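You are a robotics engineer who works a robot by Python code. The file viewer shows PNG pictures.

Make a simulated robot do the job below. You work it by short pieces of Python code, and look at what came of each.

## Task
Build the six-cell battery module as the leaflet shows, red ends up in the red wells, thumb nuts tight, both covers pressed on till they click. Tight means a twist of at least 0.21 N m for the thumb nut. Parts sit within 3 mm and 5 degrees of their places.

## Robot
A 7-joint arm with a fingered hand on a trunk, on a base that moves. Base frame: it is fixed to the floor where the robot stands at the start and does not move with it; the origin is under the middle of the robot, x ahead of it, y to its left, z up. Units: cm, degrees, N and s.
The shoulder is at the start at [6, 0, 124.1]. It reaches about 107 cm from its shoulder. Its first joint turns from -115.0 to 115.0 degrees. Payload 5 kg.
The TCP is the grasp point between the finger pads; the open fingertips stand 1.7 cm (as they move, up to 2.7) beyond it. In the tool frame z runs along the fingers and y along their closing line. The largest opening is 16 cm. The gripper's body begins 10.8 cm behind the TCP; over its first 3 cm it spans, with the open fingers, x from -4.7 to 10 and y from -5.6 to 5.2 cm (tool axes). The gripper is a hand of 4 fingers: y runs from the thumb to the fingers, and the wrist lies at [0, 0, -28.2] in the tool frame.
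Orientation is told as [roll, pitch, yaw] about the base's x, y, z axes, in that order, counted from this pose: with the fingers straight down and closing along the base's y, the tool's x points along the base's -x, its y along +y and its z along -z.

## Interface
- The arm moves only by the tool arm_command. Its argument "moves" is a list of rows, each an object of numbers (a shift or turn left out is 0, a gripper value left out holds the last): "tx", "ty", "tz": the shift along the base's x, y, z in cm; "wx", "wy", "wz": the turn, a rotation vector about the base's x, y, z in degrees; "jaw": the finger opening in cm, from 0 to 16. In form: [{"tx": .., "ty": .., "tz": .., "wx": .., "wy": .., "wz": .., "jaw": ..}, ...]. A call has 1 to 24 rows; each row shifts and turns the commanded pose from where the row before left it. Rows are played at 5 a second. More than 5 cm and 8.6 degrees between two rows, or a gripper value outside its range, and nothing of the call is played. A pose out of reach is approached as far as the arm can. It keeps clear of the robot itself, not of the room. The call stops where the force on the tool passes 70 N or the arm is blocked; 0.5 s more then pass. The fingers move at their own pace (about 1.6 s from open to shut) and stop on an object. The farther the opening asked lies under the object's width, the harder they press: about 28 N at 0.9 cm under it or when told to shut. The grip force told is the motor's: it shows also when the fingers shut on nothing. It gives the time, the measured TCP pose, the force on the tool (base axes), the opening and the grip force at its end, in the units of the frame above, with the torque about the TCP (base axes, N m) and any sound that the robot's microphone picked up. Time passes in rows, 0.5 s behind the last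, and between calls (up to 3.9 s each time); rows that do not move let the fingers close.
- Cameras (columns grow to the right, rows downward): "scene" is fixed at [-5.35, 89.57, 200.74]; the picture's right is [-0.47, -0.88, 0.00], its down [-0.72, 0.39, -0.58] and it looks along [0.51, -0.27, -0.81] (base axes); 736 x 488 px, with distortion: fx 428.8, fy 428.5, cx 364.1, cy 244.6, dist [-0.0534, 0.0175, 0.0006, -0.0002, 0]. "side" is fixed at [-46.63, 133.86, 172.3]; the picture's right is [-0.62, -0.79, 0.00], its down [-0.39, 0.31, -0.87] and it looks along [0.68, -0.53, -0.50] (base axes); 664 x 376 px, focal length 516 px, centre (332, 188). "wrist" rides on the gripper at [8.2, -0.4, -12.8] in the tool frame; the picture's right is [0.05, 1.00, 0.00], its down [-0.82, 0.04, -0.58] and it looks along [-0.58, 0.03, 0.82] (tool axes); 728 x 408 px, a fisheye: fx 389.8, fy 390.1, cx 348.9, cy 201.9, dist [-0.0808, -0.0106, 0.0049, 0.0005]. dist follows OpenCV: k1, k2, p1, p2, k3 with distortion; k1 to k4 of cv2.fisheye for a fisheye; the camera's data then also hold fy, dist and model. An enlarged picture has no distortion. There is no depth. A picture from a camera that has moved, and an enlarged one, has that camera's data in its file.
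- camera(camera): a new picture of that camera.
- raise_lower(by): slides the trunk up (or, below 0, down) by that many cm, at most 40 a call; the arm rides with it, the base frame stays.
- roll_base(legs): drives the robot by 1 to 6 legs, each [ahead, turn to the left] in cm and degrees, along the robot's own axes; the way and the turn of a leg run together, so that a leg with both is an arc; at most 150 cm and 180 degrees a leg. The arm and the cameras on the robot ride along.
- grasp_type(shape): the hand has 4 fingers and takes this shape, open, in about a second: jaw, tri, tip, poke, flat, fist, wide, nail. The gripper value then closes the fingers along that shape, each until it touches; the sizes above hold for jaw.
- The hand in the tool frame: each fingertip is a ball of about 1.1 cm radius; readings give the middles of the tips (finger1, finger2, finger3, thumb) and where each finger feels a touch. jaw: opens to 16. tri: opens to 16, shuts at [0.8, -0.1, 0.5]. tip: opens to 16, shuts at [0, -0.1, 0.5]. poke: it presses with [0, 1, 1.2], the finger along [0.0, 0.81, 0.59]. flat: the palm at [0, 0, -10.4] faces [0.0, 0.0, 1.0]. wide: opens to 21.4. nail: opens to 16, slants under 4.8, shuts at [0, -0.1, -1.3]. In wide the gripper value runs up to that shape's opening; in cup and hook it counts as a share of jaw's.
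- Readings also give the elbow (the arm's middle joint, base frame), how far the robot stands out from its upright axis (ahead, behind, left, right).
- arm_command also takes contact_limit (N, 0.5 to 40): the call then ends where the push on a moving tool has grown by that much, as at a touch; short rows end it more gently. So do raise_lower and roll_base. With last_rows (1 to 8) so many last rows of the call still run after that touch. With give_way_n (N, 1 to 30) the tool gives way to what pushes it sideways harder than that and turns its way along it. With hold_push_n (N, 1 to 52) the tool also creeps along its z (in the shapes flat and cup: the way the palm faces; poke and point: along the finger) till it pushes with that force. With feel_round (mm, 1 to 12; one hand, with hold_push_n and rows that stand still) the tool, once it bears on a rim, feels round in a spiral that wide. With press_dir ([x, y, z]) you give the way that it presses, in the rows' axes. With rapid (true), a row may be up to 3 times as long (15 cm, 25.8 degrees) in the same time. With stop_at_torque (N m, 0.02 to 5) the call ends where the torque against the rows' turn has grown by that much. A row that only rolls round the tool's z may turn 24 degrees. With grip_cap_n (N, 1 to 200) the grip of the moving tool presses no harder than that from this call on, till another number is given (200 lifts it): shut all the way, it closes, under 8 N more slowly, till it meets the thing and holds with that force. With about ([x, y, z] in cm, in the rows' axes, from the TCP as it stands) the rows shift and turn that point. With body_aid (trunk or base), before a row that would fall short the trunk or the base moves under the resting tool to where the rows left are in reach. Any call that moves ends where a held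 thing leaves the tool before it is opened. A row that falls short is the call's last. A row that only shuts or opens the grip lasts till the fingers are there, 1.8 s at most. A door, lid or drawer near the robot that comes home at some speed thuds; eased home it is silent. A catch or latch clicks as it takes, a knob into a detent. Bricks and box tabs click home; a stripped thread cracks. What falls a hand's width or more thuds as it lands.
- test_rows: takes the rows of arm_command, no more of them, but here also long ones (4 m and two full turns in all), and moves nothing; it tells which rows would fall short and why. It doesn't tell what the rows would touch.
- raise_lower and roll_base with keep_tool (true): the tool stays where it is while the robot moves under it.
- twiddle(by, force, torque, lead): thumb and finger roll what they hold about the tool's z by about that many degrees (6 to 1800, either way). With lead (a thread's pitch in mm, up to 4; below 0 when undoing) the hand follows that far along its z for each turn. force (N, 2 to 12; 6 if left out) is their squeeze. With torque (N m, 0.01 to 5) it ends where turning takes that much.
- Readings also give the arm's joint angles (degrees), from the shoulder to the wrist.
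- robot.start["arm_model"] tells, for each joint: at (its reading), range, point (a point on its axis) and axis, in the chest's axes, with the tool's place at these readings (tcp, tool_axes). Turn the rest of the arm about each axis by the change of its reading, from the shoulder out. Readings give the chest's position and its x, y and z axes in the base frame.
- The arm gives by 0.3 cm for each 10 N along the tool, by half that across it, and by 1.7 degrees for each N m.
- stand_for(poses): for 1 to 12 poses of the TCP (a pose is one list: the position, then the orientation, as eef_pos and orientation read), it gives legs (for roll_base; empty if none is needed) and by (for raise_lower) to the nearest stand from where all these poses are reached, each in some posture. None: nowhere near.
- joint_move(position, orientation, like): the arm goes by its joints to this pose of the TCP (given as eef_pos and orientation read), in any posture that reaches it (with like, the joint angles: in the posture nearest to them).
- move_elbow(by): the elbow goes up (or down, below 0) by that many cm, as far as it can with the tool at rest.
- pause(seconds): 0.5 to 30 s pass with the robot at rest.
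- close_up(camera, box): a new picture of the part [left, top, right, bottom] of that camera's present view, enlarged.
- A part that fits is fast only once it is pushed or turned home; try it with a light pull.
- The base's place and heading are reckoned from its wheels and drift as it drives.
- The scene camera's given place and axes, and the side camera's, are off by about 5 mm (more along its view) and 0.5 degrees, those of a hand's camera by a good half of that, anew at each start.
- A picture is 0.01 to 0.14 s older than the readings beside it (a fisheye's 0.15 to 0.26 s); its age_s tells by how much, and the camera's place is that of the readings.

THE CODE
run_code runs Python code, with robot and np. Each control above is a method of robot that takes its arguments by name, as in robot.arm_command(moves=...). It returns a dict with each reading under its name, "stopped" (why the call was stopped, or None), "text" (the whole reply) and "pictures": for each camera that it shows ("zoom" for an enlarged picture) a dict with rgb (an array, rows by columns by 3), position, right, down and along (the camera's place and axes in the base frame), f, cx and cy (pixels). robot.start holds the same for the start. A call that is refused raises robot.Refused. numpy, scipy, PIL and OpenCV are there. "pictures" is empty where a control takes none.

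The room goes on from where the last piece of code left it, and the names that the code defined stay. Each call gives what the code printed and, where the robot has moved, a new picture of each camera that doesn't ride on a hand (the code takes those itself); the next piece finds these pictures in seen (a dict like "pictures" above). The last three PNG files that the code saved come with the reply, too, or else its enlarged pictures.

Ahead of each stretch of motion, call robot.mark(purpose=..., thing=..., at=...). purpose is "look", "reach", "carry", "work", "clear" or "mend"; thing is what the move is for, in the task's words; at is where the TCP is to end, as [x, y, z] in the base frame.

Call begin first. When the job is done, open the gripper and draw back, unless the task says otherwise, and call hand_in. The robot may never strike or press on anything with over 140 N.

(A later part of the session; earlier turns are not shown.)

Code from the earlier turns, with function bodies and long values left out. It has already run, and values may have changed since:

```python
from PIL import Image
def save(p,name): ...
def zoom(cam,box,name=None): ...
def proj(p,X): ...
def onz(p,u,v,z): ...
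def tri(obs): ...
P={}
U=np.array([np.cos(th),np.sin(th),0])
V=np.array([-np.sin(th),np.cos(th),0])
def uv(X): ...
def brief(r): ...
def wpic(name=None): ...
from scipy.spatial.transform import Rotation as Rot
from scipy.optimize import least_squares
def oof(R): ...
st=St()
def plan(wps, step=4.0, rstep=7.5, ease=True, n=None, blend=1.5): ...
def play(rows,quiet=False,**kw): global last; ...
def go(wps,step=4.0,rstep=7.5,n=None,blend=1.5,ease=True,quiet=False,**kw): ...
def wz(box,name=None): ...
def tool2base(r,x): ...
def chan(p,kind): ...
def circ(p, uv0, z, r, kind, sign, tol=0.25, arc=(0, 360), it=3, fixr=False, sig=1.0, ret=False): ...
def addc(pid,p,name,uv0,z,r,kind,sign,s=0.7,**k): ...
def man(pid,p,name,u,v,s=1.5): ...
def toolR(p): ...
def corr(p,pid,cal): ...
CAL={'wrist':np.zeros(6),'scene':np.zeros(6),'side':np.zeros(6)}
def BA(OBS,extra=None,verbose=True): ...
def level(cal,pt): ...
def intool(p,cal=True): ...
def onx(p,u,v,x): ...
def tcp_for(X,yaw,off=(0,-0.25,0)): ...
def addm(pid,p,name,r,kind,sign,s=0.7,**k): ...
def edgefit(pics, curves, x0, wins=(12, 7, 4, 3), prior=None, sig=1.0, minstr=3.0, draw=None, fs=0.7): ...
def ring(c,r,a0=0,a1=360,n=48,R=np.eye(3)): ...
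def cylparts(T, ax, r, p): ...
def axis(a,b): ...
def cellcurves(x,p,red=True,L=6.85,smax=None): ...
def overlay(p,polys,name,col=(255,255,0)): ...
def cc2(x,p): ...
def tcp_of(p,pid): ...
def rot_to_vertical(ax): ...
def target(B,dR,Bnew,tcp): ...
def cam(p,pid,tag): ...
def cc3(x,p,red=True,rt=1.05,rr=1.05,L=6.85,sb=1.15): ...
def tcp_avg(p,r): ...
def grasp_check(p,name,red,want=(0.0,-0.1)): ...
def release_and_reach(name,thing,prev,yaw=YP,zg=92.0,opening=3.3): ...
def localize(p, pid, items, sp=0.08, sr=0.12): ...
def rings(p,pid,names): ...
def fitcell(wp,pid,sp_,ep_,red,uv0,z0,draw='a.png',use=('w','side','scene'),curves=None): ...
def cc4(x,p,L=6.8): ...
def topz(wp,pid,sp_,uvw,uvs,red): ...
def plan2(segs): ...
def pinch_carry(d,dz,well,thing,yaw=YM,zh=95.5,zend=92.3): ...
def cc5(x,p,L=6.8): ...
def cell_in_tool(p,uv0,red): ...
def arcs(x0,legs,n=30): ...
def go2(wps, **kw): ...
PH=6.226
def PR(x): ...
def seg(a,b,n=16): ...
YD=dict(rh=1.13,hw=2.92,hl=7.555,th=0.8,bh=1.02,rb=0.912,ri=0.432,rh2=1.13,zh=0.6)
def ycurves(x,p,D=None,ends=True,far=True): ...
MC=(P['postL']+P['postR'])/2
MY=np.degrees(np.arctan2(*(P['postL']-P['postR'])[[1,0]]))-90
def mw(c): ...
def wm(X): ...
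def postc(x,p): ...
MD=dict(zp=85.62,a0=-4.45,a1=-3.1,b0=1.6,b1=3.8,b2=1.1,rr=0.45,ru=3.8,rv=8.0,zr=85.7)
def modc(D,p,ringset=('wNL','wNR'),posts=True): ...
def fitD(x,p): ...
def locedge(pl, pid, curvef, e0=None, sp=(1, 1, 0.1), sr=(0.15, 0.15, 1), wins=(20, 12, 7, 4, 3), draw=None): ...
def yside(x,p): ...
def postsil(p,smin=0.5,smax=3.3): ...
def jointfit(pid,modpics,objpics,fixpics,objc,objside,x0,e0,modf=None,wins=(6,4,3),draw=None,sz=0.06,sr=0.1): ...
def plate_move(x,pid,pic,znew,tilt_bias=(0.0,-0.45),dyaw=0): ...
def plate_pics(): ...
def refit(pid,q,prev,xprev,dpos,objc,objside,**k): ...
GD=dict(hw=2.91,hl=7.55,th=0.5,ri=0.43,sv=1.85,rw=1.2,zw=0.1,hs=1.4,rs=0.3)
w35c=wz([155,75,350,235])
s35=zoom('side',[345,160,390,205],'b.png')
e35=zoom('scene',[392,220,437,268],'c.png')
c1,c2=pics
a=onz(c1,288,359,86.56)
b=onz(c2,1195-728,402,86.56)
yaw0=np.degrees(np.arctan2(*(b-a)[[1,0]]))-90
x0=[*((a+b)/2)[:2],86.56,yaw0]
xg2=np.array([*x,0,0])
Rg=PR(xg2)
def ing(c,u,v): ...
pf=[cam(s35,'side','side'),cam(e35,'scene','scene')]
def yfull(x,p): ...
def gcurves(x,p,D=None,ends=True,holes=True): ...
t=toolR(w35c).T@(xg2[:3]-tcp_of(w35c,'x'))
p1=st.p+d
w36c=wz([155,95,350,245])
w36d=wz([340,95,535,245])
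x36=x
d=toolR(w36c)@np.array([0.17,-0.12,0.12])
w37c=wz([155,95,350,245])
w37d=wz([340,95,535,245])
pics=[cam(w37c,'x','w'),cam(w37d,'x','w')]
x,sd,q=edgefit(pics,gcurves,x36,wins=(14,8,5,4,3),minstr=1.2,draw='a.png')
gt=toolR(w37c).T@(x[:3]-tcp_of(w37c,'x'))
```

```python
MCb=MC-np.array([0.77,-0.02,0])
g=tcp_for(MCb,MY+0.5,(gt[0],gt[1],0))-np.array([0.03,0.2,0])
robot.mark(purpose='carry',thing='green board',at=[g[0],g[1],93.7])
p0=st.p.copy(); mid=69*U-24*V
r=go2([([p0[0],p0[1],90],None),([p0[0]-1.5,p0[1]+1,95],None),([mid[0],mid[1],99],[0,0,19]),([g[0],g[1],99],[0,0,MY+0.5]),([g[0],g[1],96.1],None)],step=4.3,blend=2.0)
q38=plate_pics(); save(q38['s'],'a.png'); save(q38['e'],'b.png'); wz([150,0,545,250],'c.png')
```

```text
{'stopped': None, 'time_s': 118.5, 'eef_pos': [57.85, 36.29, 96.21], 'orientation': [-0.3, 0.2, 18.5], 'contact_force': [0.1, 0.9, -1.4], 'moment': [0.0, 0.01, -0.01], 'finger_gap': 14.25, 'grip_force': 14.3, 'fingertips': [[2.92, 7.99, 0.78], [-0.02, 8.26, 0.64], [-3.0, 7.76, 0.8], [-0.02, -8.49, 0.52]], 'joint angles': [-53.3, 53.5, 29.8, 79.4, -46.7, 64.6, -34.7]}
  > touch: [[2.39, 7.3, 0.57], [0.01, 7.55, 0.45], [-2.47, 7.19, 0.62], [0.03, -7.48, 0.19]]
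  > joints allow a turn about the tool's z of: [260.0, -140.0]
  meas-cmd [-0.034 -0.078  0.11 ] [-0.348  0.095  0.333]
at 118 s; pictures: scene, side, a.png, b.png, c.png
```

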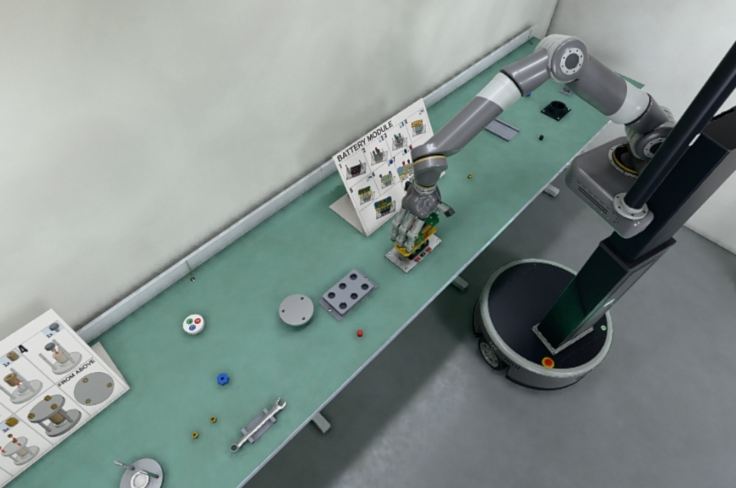

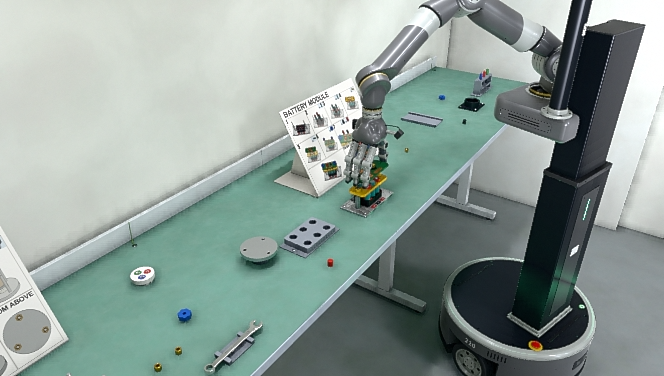

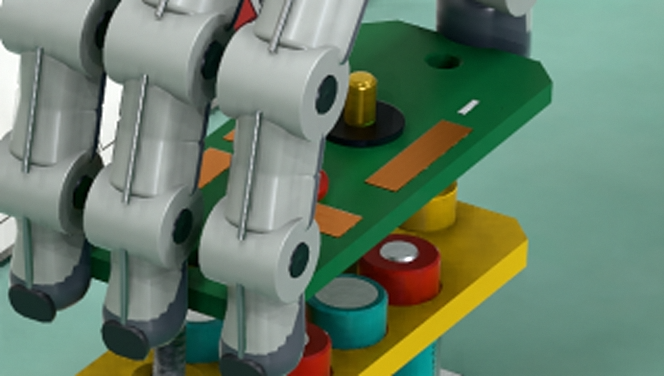

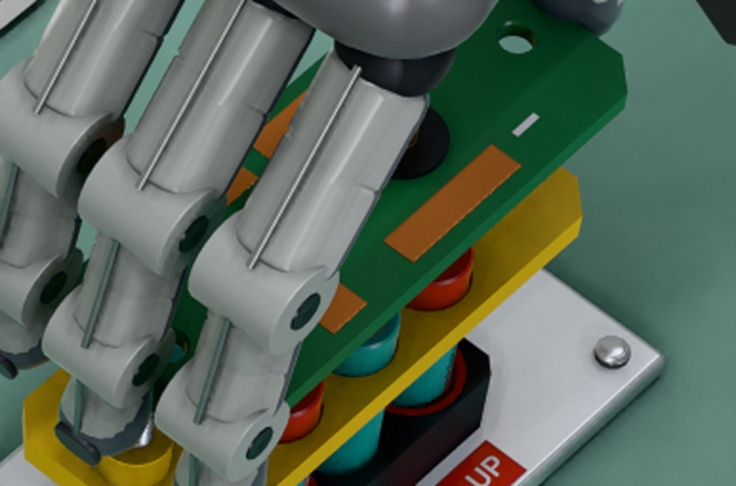

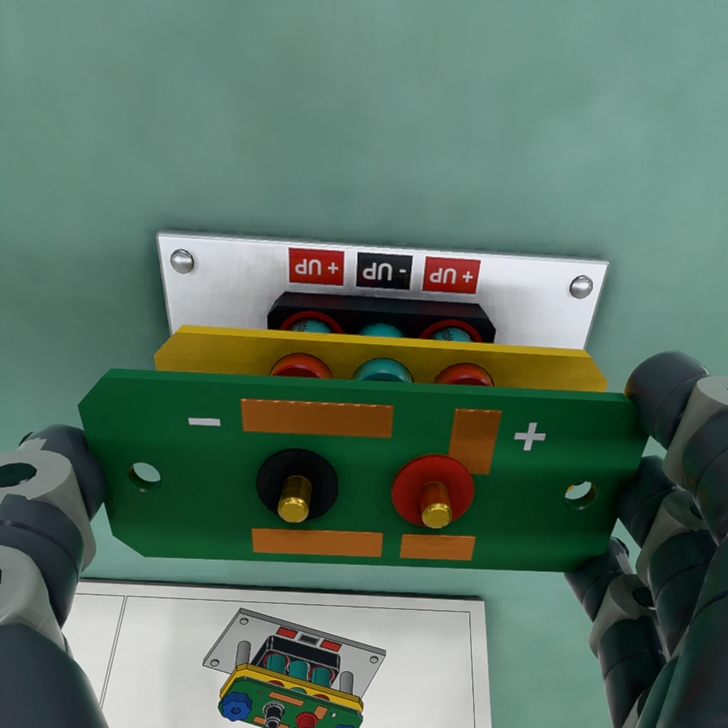

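```python
w38=wz([150,0,545,250])
YX=np.array([MC[0],MC[1],91.71,MY,0,0])
def modc2(p):
    cs=modc(MD,p,ringset=()); D=YD
    ys=[seg([-D['hw'],-6.3,0],[-D['hw'],6.3,0],24),seg([-D['hw'],-6.3,-D['th']],[-D['hw'],6.3,-D['th']],24)]
    return cs+[c@PR(YX).T+YX[:3] for c in ys]
def gside(x,p):
    R=PR(x); D=GD; z=0.02; a0,a1,b0,b1=(-2.5,-1.606,-3.31,0.6)
    cs=[seg([-D['hw'],-6.3,0],[-D['hw'],3.5,0],24),seg([-D['hw'],-6.3,-D['th']],[-D['hw'],3.5,-D['th']],24),ring([0,-PH,0],D['ri'],0,345,16),seg([-1.9,-D['hl'],0],[-0.9,-D['hl'],0],6)]
    cs+=[seg([a0,b0+.15,z],[a0,b1-.15,z],10),seg([a0+.15,b0,z],[a1-.15,b0,z],5),seg([a0+.15,b1,z],[a1-.15,b1,z],5),seg([a1,b0+.15,z],[a1,b1-.15,z],10)]
    return [c@R.T+x[:3] for c in cs]
def init_e(p,pid,items):
    CAL[pid]=np.zeros(6); c=cam(p,pid,'w'); X=np.array([P[n] for n,_,_ in items]); Y=np.array([onz(c,u,v,P[n][2]) for n,u,v in items]); t0=tcp_of(p,pid)
    f=lambda z:((Y-t0)@Rot.from_euler('z',z[2],degrees=True).as_matrix().T+t0+[z[0],z[1],0]-X)[:,:2].ravel()
    o=least_squares(f,np.zeros(3)); CAL[pid]=np.array([o.x[0],o.x[1],0,0,0,o.x[2]]); print('init',o.x,o.fun); return CAL[pid].copy()
e0=init_e(w38,'w38',[('rivNR',181,261),('rivNL',581,286)])
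t=tcp_of(w38,'w38'); x0=[*(t+toolR(w38)@np.array([gt[0],gt[1]-0.1,gt[2]])),oof(toolR(w38))[2]+e0[5]-0.16,0,0]
pics=[cam(q38['c'],'w38','w'),cam(q38['d'],'w38','w')]
x,sd,q=edgefit(pics,gcurves,x0,wins=(12,8,5,4,3),minstr=1.2); print(x,wm(x[:3]),x[3]-MY,q)
pf=[cam(q38['s'],'side','side'),cam(q38['e'],'scene','scene')]
x2,sd,q=edgefit(pf,gside,x,wins=(7,5,4,3),minstr=1.2,draw='b.png'); print(x2,wm(x2[:3]),x2[3]-MY,sd,q)
xp=jointfit('w38',[q38['a'],q38['b']],[q38['c'],q38['d']],pf,gcurves,gside,x,e0,modf=modc2,wins=(7,5,4,3),draw='a.png')
im=Image.open('a.png'); im.crop((0,0,728*2,728)).save('c.png'); im.crop((728*2,0,728*4,728)).save('a.png')
```

```text
init [ 0.72  -0.058 -0.653] [ 0.006 -0.019 -0.006  0.019]
[58.68  36.075 95.999 17.804 -0.514 -0.161] [-0.172 -0.448 95.999] 0.1373229962920952 (0.74, 146, 258)
[58.55  36.176 96.091 18.12  -0.246  0.817] [-0.265 -0.312 96.091] 0.4525129290850174 [0.012 0.012 0.02  0.095 0.113 0.376] (0.41, 170, 200)
e [ 0.643  0.035  0.02  -0.516 -0.124 -0.49 ] x [58.586 36.146 96.06  18.12  -0.501  0.372] in module [-0.24  -0.351 96.06 ] 0.4526884894079011 [0.009 0.01  0.011 0.057 0.085 0.111] (0.61, 438, 643)
at 118 s; pictures: b.png, c.png, a.png
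```

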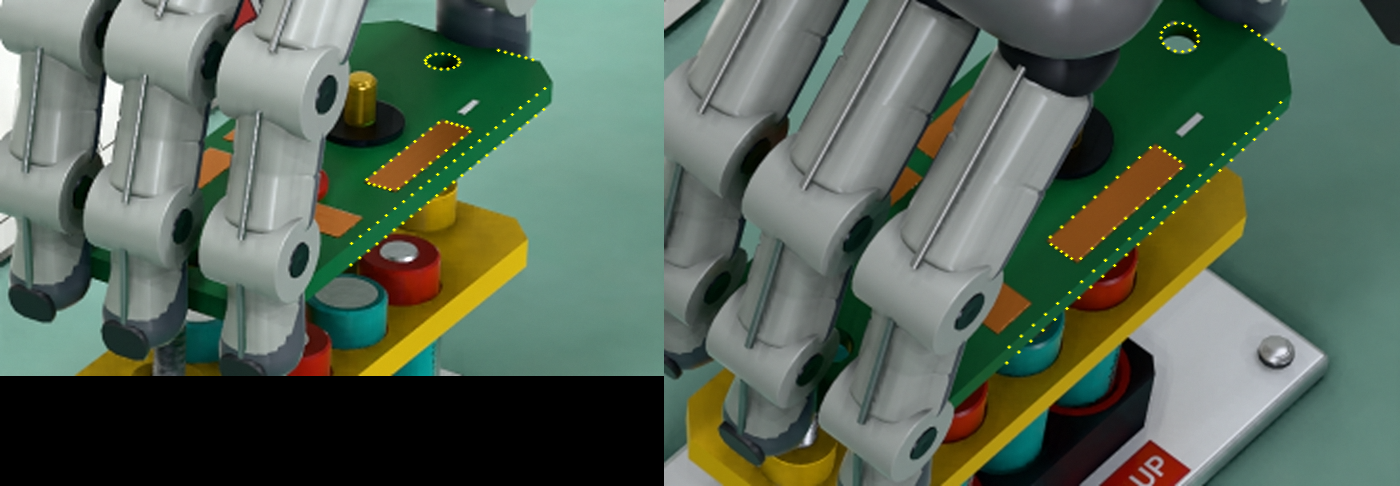

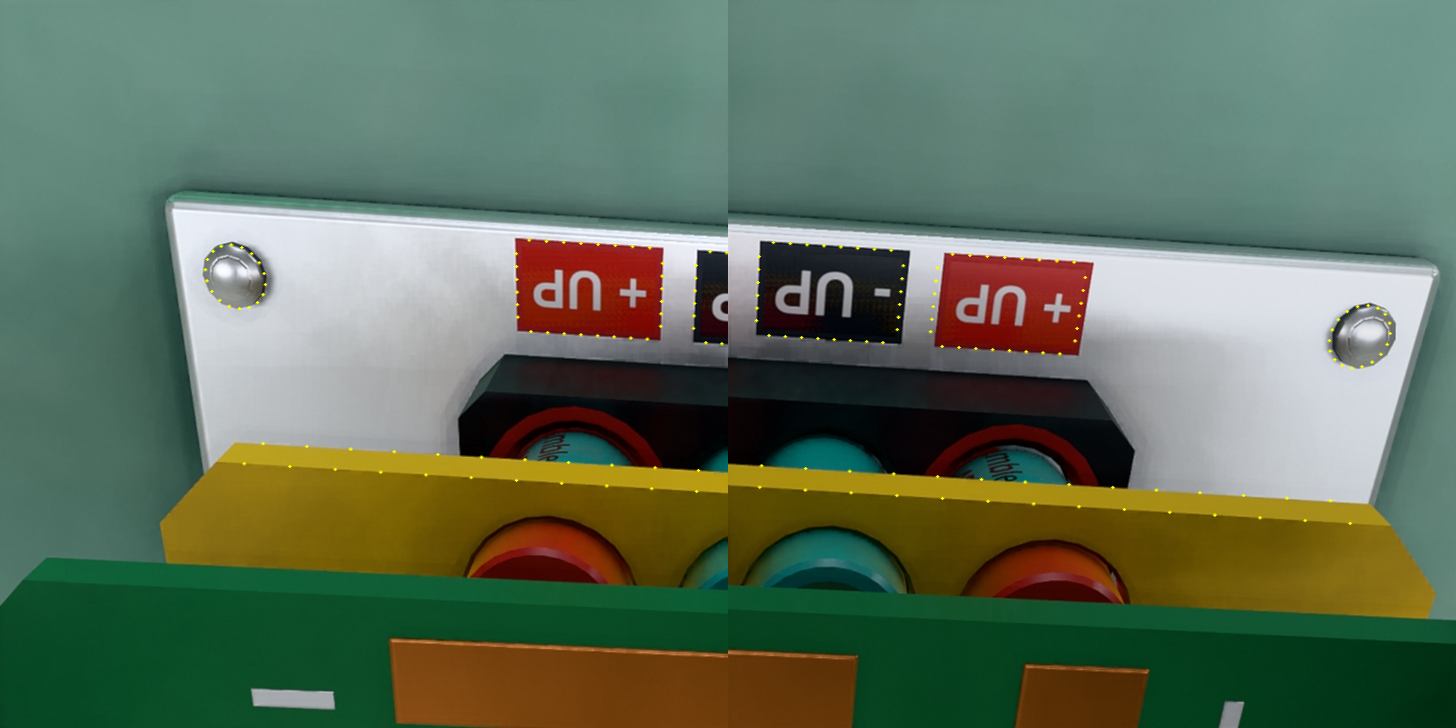

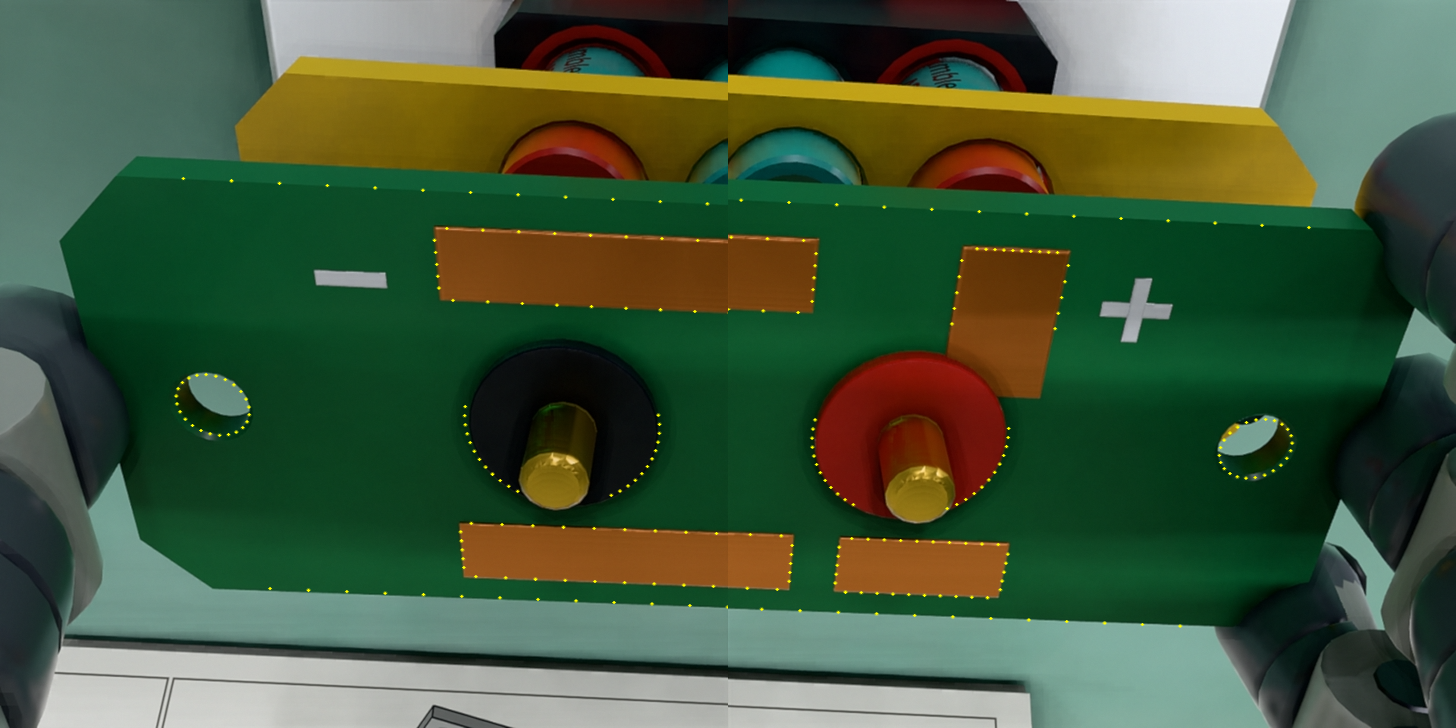

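```python
xm=(xp+x2)/2; xm[4:6]=[-0.35,0.3]
p1,R1=plate_move(xm,'w38',q38['c'],95.35,tilt_bias=(0,0))
r=go2([(p1,R1)],n=2)
q39=plate_pics()
pf=[cam(q39['s'],'side','side'),cam(q39['e'],'scene','scene')]
x0=np.array([MC[0],MC[1],95.35,MY,0,0])
x2,sd,q=edgefit(pf,gside,x0,wins=(7,5,4,3),minstr=1.2,draw='b.png'); print(x2,wm(x2[:3]),x2[3]-MY,sd,q)
xp=jointfit('w39',[q39['a'],q39['b']],[q39['c'],q39['d']],pf,gcurves,gside,x2,CAL['w38']*[1,1,0,0,0,1],modf=modc2,wins=(10,7,5,4,3),draw='d.png')
im=Image.open('d.png'); im.crop((0,0,728*2,728)).save('c.png'); im.crop((728*2,0,728*4,728)).save('a.png')
```

```text
{'stopped': None, 'time_s': 119.3, 'eef_pos': [57.94, 36.48, 95.67], 'orientation': [0.0, -0.2, 18.1], 'contact_force': [-0.5, -1.1, -0.3], 'moment': [0.0, 0.02, 0.01], 'finger_gap': 14.25, 'grip_force': 14.3, 'fingertips': [[3.0, 7.84, 0.8], [-0.02, 8.26, 0.64], [-3.0, 7.76, 0.8], [-0.02, -8.49, 0.52]], 'joint angles': [-53.7, 54.2, 29.5, 79.0, -46.8, 63.6, -33.7]}
  > touch: [[2.37, 7.3, 0.49], [0.0, 7.55, 0.37], [-2.4, 7.27, 0.59], [-0.07, -7.5, 0.16]]
  > joints allow a turn about the tool's z of: [260.0, -150.0]
  meas-cmd [-0.083 -0.279  0.295] [-0.364 -0.012  0.386]
[58.65  36.503 95.368 17.529  0.022  0.978] [-0.07  -0.03  95.368] -0.13830562878650454 [0.012 0.012 0.02  0.096 0.12  0.373] (0.47, 170, 200)
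e [ 0.666 -0.043 -0.13  -0.271 -0.125 -0.297] x [58.669 36.484 95.372 17.649 -0.099 -0.033] in module [-0.058 -0.054 95.372] -0.01812729355300391 [0.008 0.01  0.011 0.051 0.085 0.104] (0.69, 415, 640)
at 119 s; pictures: scene, side, b.png, c.png, a.png
```

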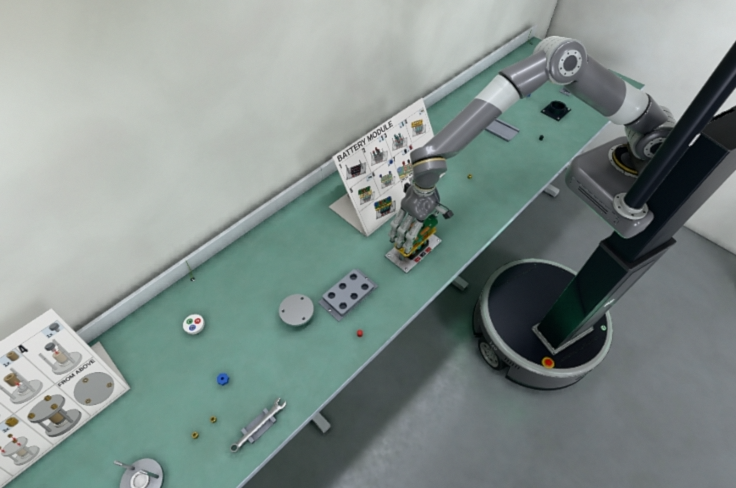

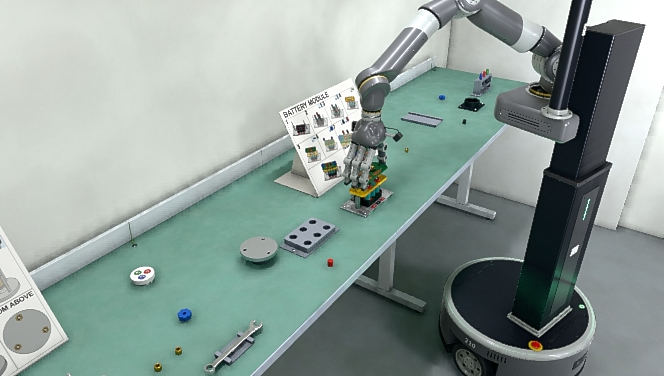

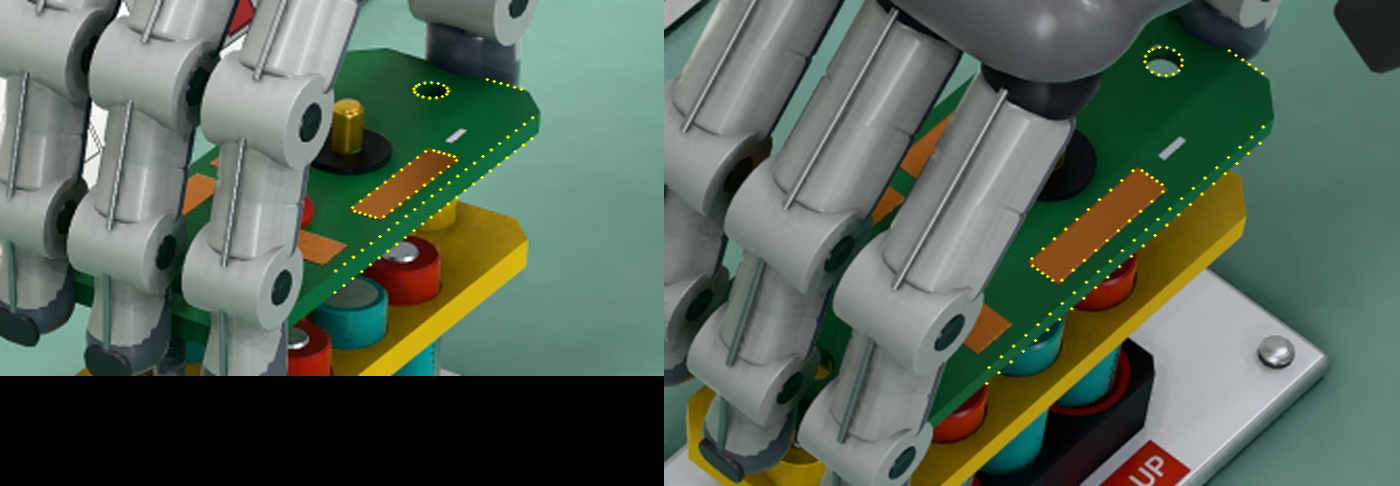

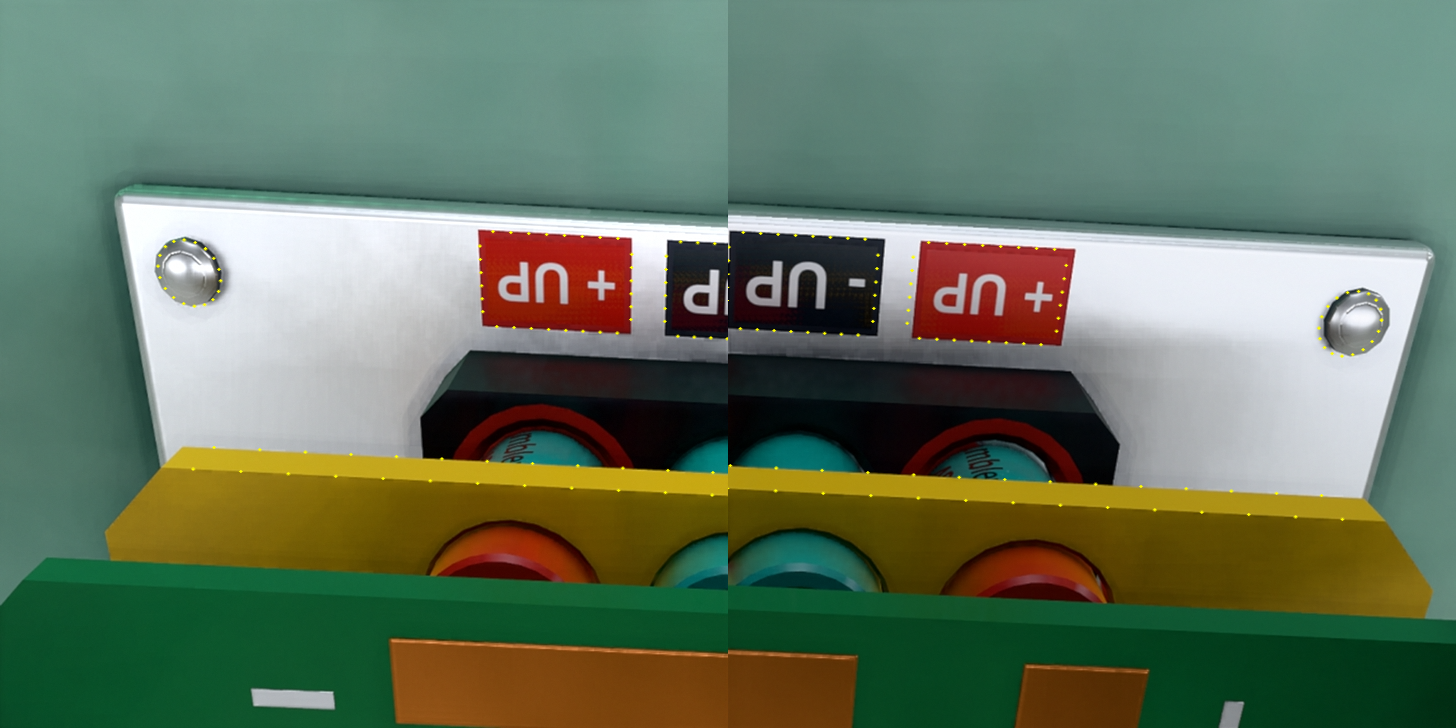

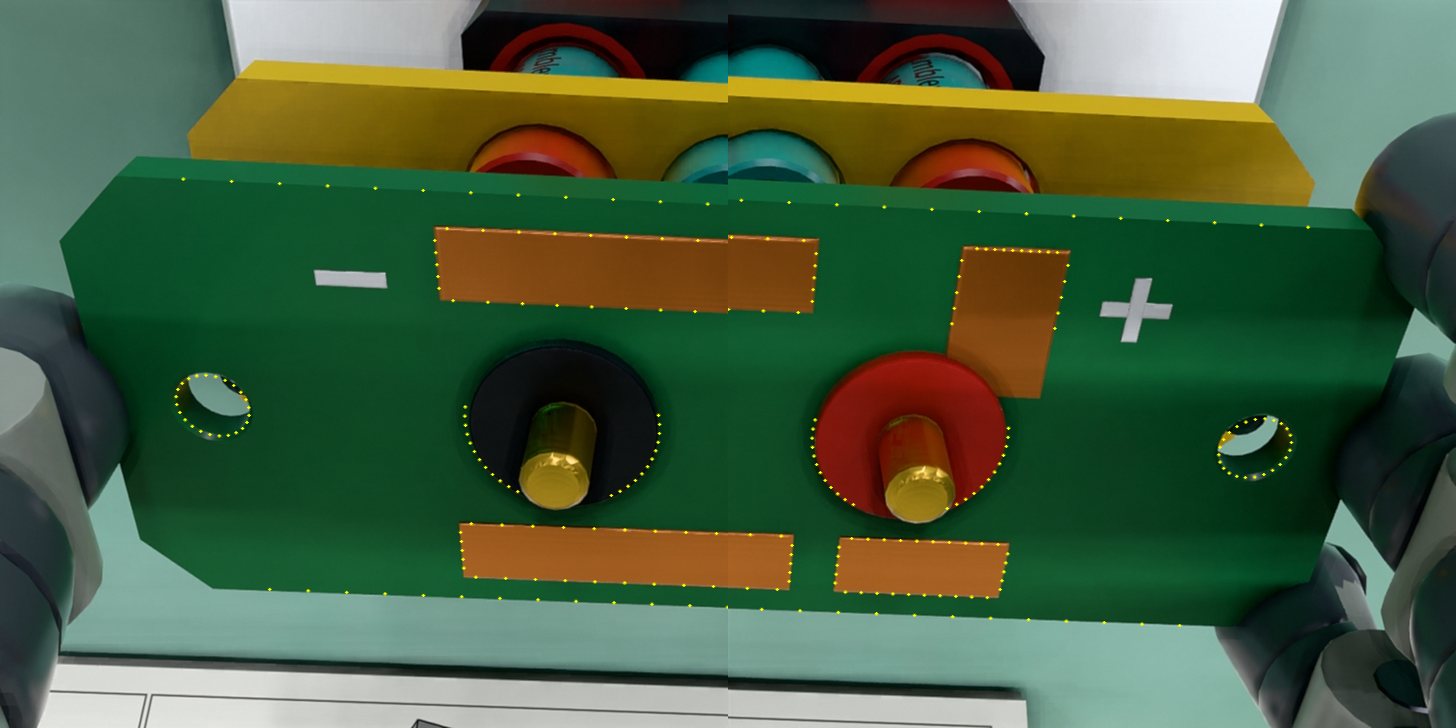

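```python
rows=[dict(tx=0.03,ty=0.04,tz=-0.2)]+[dict(tz=-0.25)]*9
r=play(rows,contact_limit=6)
q40=plate_pics(); wz([150,20,545,250],'c.png')
pf=[cam(q40['s'],'side','side'),cam(q40['e'],'scene','scene')]
x0=np.array([MC[0],MC[1],95.37+r['eef_pos'][2]-95.6,MY,0,0])
x2,sd,q=edgefit(pf,gside,x0,wins=(7,5,4,3),minstr=1.2,draw='b.png'); print(x2,wm(x2[:3]),x2[3]-MY,sd,q)
```

```text
{'stopped': "stopped in row 10: the force on the tool changed by as much as was asked; the commanded pose now lies on the row's line, as far along as the tool got", 'time_s': 122.1, 'eef_pos': [57.94, 36.74, 93.62], 'orientation': [0.3, -0.2, 18.1], 'contact_force': [-1.0, -0.7, 1.2], 'moment': [-0.02, 0.0, -0.01], 'finger_gap': 14.24, 'grip_force': 13.9, 'fingertips': [[3.05, 7.91, 0.66], [-0.02, 8.26, 0.64], [-3.09, 7.75, 0.86], [0.08, -8.44, 0.38]], 'joint angles': [-54.0, 56.1, 28.9, 78.8, -47.0, 61.3, -32.6]}
  > touch: [[2.35, 7.19, 0.57], [0.02, 7.45, 0.34], [-2.39, 7.18, 0.62], [-0.02, -7.53, 0.25]]
  > joints allow a turn about the tool's z of: [260.0, -150.0]
  > stopped in row 10: the force on the tool changed by as much as was asked; the commanded pose now lies on the row's line, as far along as the tool got
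  meas-cmd [-0.113 -0.059  0.695] [-0.078  0.08   0.387]
[58.706 36.619 93.342 17.58   0.252  0.302] [ 0.018  0.063 93.342] -0.0868848779773117 [0.012 0.011 0.021 0.094 0.114 0.395] (0.25, 159, 200)
at 122 s; pictures: scene, side, c.png, b.png
```

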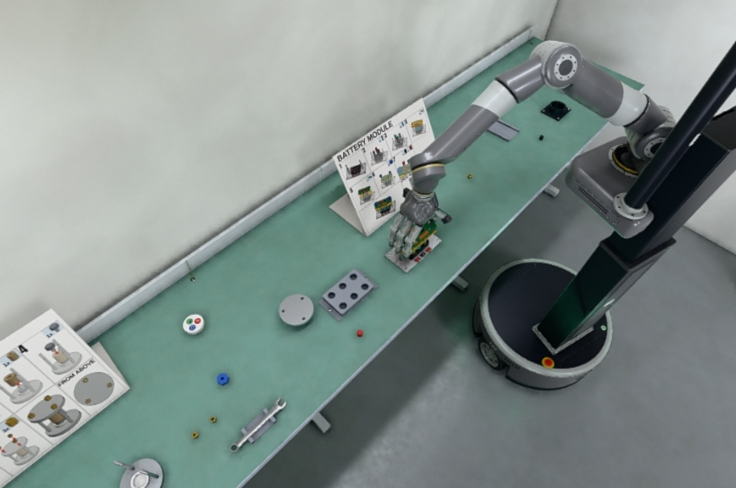

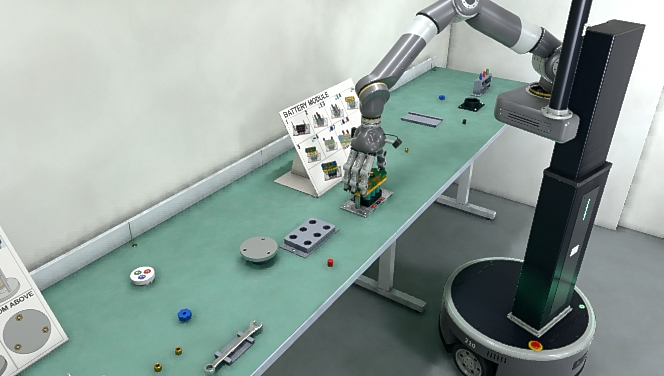

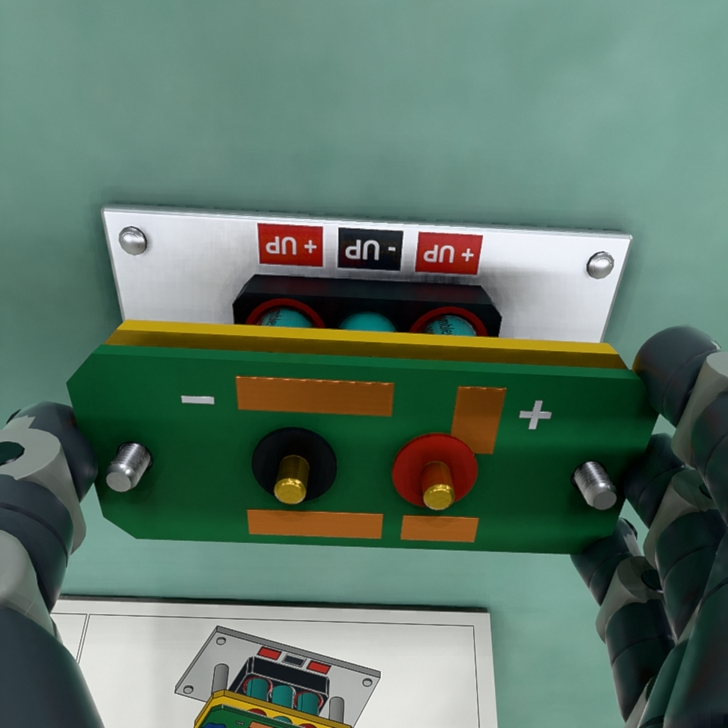

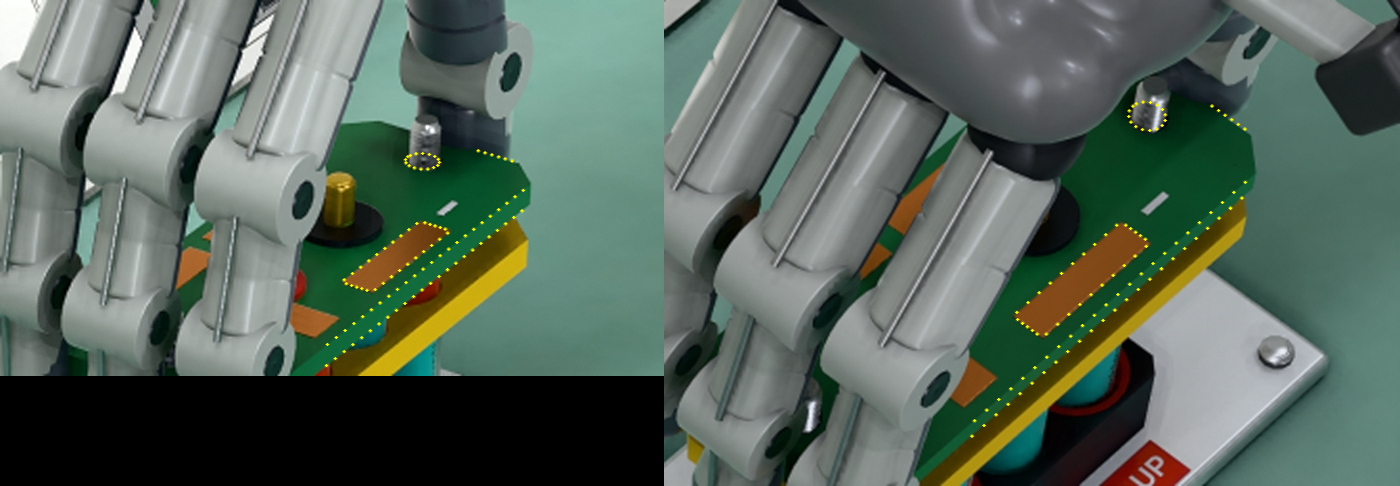

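```python
robot.mark(purpose='clear',thing='green board',at=[st.p[0],st.p[1],99])
r=play([dict(jaw=16.4)],quiet=True)
nb=P['nutR']+np.array([-0.1,0.75,0]); YN=-72.3
robot.mark(purpose='reach',thing='right thumb nut',at=[nb[0],nb[1],86.7])
p0=st.p.copy(); mid=68*U-28*V
wps=[([p0[0],p0[1],96],None),([p0[0],p0[1],100],[0,0,17.7]),([mid[0],mid[1],100],[0,0,-15]),([nb[0],nb[1],94.5],[0,0,YN])]
rows=plan(wps,step=4.5,blend=2.0); print(len(rows)); tr=robot.test_rows(moves=[dict(tx=float(nb[0]-p0[0]),ty=float(nb[1]-p0[1]),tz=float(86.6-p0[2]),wz=YN-18)]); print(tr['text'])
if 'every row is in reach' in tr['text']:
    r=go2(wps,step=4.5,blend=2.0)
    r=robot.grasp_type(shape='tip'); last=r; st.jaw=16; brief(r)
    w41=wpic('a.png'); zoom('scene',[212,367,236,391],'b.png'); zoom('side',[172,304,196,326],'c.png')
```

```text
27
every row is in reach
fingertips at the last pose, as now bent (base frame): [[115.3, -47.9, 85.9], [116.3, -50.7, 86.0], [117.0, -53.6, 85.9], [98.4, -56.4, 86.1]]
{'stopped': None, 'time_s': 129.2, 'eef_pos': [102.14, -46.32, 95.15], 'orientation': [-0.1, -0.2, -63.3], 'contact_force': [-0.5, 0.3, -0.4], 'moment': [0.01, -0.01, -0.02], 'finger_gap': 16.18, 'grip_force': 0.1, 'fingertips': [[2.95, 9.26, 0.54], [0.07, 9.24, 0.51], [-3.01, 9.34, 0.62], [0.0, -9.47, 0.36]], 'joint angles': [23.5, 52.2, 6.9, 76.7, -23.4, 60.3, -56.2]}
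  > joints allow a turn about the tool's z of: [300.0, -130.0]
  meas-cmd [ 0.093 -0.077 -0.213] [-0.224 -0.001  0.012]
{'stopped': None, 'time_s': 130.8, 'eef_pos': [107.47, -53.43, 94.47], 'orientation': [0.1, 0.2, -72.3], 'contact_force': [0.6, 0.2, 0.6], 'moment': [0.01, -0.01, 0.0], 'finger_gap': 16.18, 'grip_force': 0.1, 'fingertips': [[2.95, 9.26, 0.54], [0.07, 9.24, 0.51], [-3.01, 9.34, 0.62], [0.0, -9.47, 0.36]], 'joint angles': [25.2, 64.9, 4.2, 52.3, -24.7, 74.1, -58.6]}
  > joints allow a turn about the tool's z of: [260.0, -120.0]
  meas-cmd [ 0.045 -0.009 -0.03 ] [ 0.221 -0.034 -0.   ]
{'stopped': None, 'time_s': 131.7, 'eef_pos': [107.46, -53.44, 94.47], 'orientation': [0.1, 0.2, -72.3], 'contact_force': [-0.5, -0.2, 0.3], 'moment': [-0.01, -0.01, 0.01], 'finger_gap': 15.99, 'grip_force': 0.0, 'fingertips': [[2.94, 12.31, -1.32], [0.06, 9.19, 0.6], [-3.04, 12.27, -1.31], [0.03, -9.3, 0.38]], 'joint angles': [25.2, 64.8, 4.2, 52.3, -24.6, 74.1, -58.6]}
at 132 s; pictures: scene, side, a.png, b.png, c.png
```

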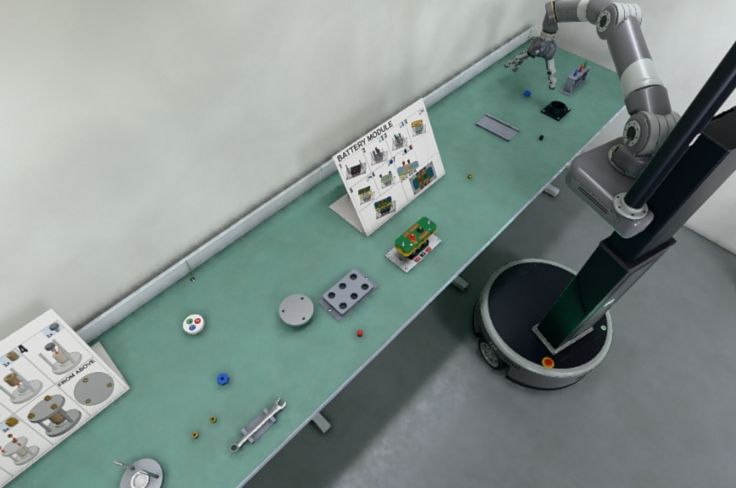

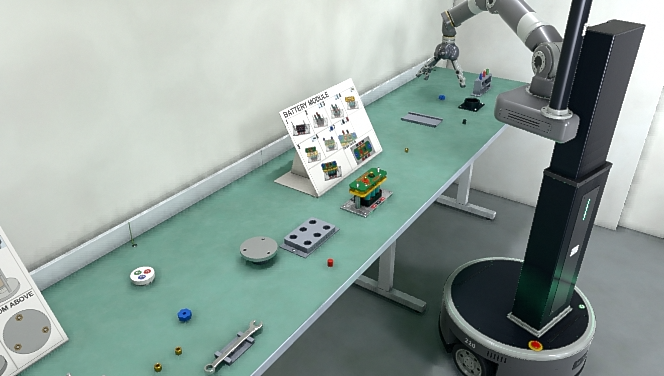

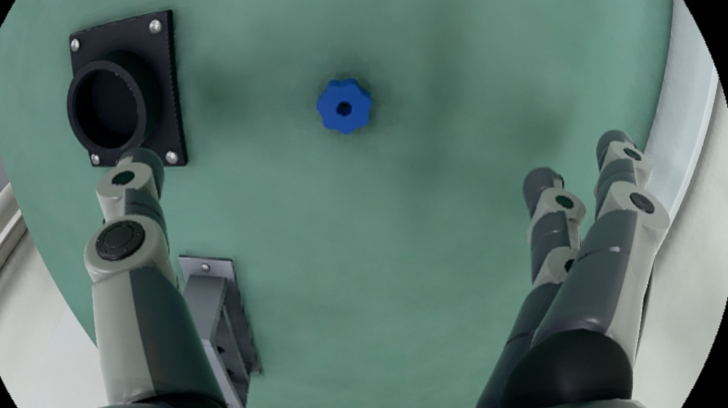

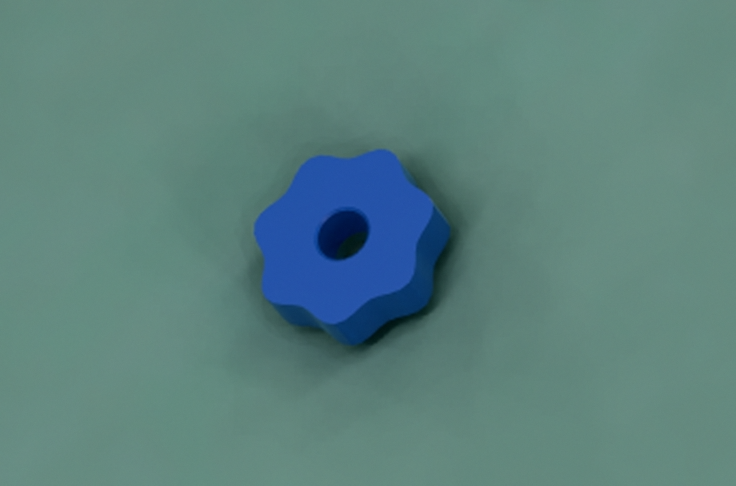

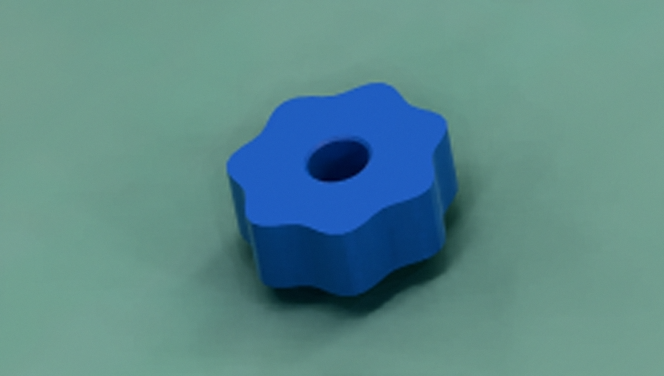

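```python
w41a=wz([305,68,385,148],'a.png')
nS=zoom('scene',[212,367,236,391]); nD=zoom('side',[172,304,196,326])
rS=zoom('scene',[517,83,537,103],'b.png'); rD=zoom('side',[434,90,450,105],'c.png')
cS=cam(nS,'side' and 'scene','scene'); cD=cam(nD,'side','side')
X,e=tri([(cS,343,234),(cD,338,160)]); print('nutL',X,uv(X),e); P['nutL']=X
def star(c,r0,a,ph,a0=0,a1=360,n=84,R=np.eye(3),a2=0):
    t=np.radians(np.linspace(a0,a1,n)); rr=r0+a*np.cos(7*(t-np.radians(ph)))+a2*np.cos(14*(t-np.radians(ph)))
    return np.array(c)+np.stack([rr*np.cos(t),rr*np.sin(t),0*t],1)@R.T
for q in [(382,150),(434,200),(416,283),(335,323),(265,297),(255,230),(315,156),(349,159),(409,181),(418,240),(369,298)]:
    Y=onz(cS,*q,X[2])-X; print(np.linalg.norm(Y).round(2),np.degrees(np.arctan2(Y[1],Y[0])).round(0))
a=onz(cD,335,235,X[2]); 
for h in (1.0,1.1,1.2,1.3,1.4): print(h,proj(cD,a-[0,0,h]))
```

```text
nutL [ 45.234 105.246  86.476] [73.109 88.192 86.476] [0.0, 0.0]
1.56 -43.0
1.62 -96.0
1.7 -149.0
1.58 158.0
1.6 106.0
1.57 60.0
1.6 1.0
1.35 -21.0
1.37 -74.0
1.35 -122.0
1.32 -177.0
1.0 [[344.779 286.579]]
1.1 [[345.742 291.679]]
1.2 [[346.704 296.774]]
1.3 [[347.666 301.865]]
1.4 [[348.626 306.952]]
at 132 s; pictures: a.png, b.png, c.png
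```

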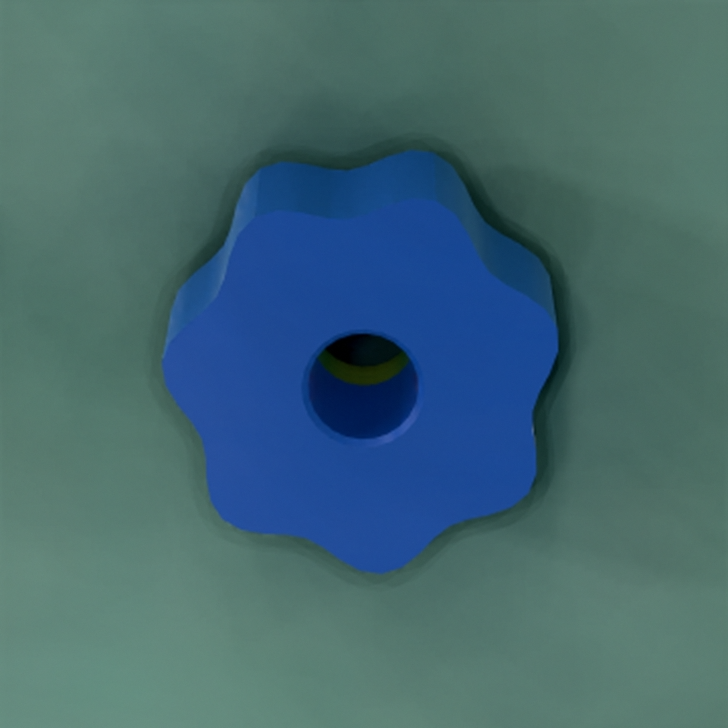

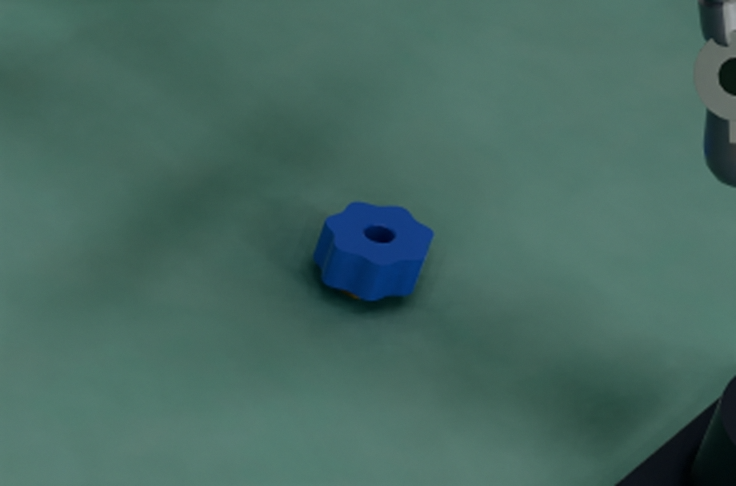

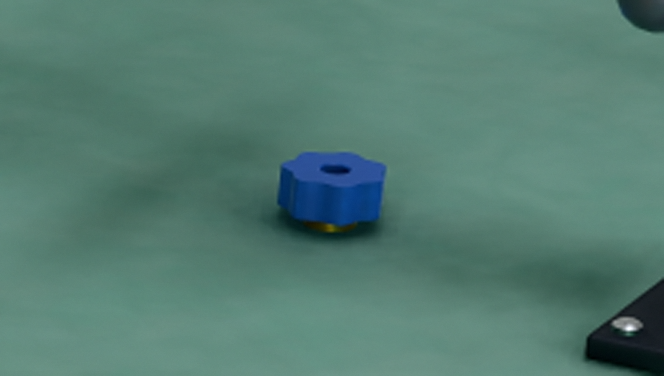

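```python
NR0,NA,NA2=1.475,0.125,0.0
def nutc(x,p,r0=None,a=None,a2=None,arcs=None,hole=True):
    r0=r0 or NR0; a=a or NA; a2=NA2 if a2 is None else a2
    R=Rot.from_euler('xy',x[4:6],degrees=True).as_matrix(); d=R.T@(np.array(p['position'])-x[:3]); az=np.degrees(np.arctan2(d[1],d[0]))
    cs=[]
    for (a0,a1) in (arcs or [(75,285)]): cs.append(star(x[:3],r0,a,x[3],az+a0,az+a1,int((a1-a0)/4),R,a2))
    cs.append(star(x[:3],r0,a,x[3],az-45,az+45,22,R,a2))
    cs.append(star(x[:3]-R[:,2]*1.2,r0,a,x[3],az-45,az+45,22,R,a2))
    if hole: cs.append(ring(x[:3],0.44,az-60,az+60,14,R))
    return cs
c=cam(w41a,'x','w'); C0=onz(c,361,387,86.46); pk=onz(c,378,572,86.46)-C0; ph=np.degrees(np.arctan2(pk[1],pk[0])); print(C0,np.linalg.norm(pk),ph)
x,sd,q=edgefit([c],lambda x,p:nutc(np.array([x[0],x[1],86.46,x[2],0,0]),p,x[3],x[4],x[5]),[*C0[:2],ph,NR0,NA,0.0],wins=(10,6,4,3),minstr=1.0,draw='a.png'); print(x,sd,q)
NR0,NA,NA2=x[3:6]; nC=np.array([x[0],x[1],86.46]); ph=x[2]
cands=[(ph+k*180/7+180)%360-180 for k in range(14)]  # directions of peaks (even k) and valleys (odd k)
best=min(range(14),key=lambda k:abs((cands[k]-(YN+90)+180)%360-180)); YG=cands[best]-90; print(best,YG)
g=tcp_for(nC,YG,(0,-0.15,0)); d=g-tcp_of(w41a,'x'); p1=st.p+d; p1[2]=88.6
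r=go2([([p1[0],p1[1],90.5],[0,0,YG],5.5),(p1,None,4.2)],step=1.3,rstep=4,blend=0.3)
w42a=wz([270,90,420,240],'b.png')
```

```text
[107.339 -53.408  86.46 ] 1.6212359686544204 -64.87703069319217
[107.359 -53.417 -64.445   1.496   0.115   0.   ] [0.002 0.001 0.115 0.001 0.002 0.002] (0.25, 95, 110)
3 -77.30165570449105
{'stopped': None, 'time_s': 133.8, 'eef_pos': [107.33, -53.48, 88.41], 'orientation': [0.0, 0.3, -77.1], 'contact_force': [0.6, -1.0, -0.1], 'moment': [-0.01, -0.02, -0.03], 'finger_gap': 5.24, 'grip_force': 0.1, 'fingertips': [[3.01, 12.48, -1.52], [0.0, 3.2, 0.58], [-2.95, 12.52, -1.48], [-0.02, -4.5, 0.51]], 'joint angles': [25.0, 70.2, 3.4, 50.9, -22.6, 69.5, -52.6]}
  > joints allow a turn about the tool's z of: [250.0, -130.0]
  meas-cmd [ 0.027 -0.064 -0.19 ] [0.293 0.066 0.202]
at 134 s; pictures: scene, side, a.png, b.png
```

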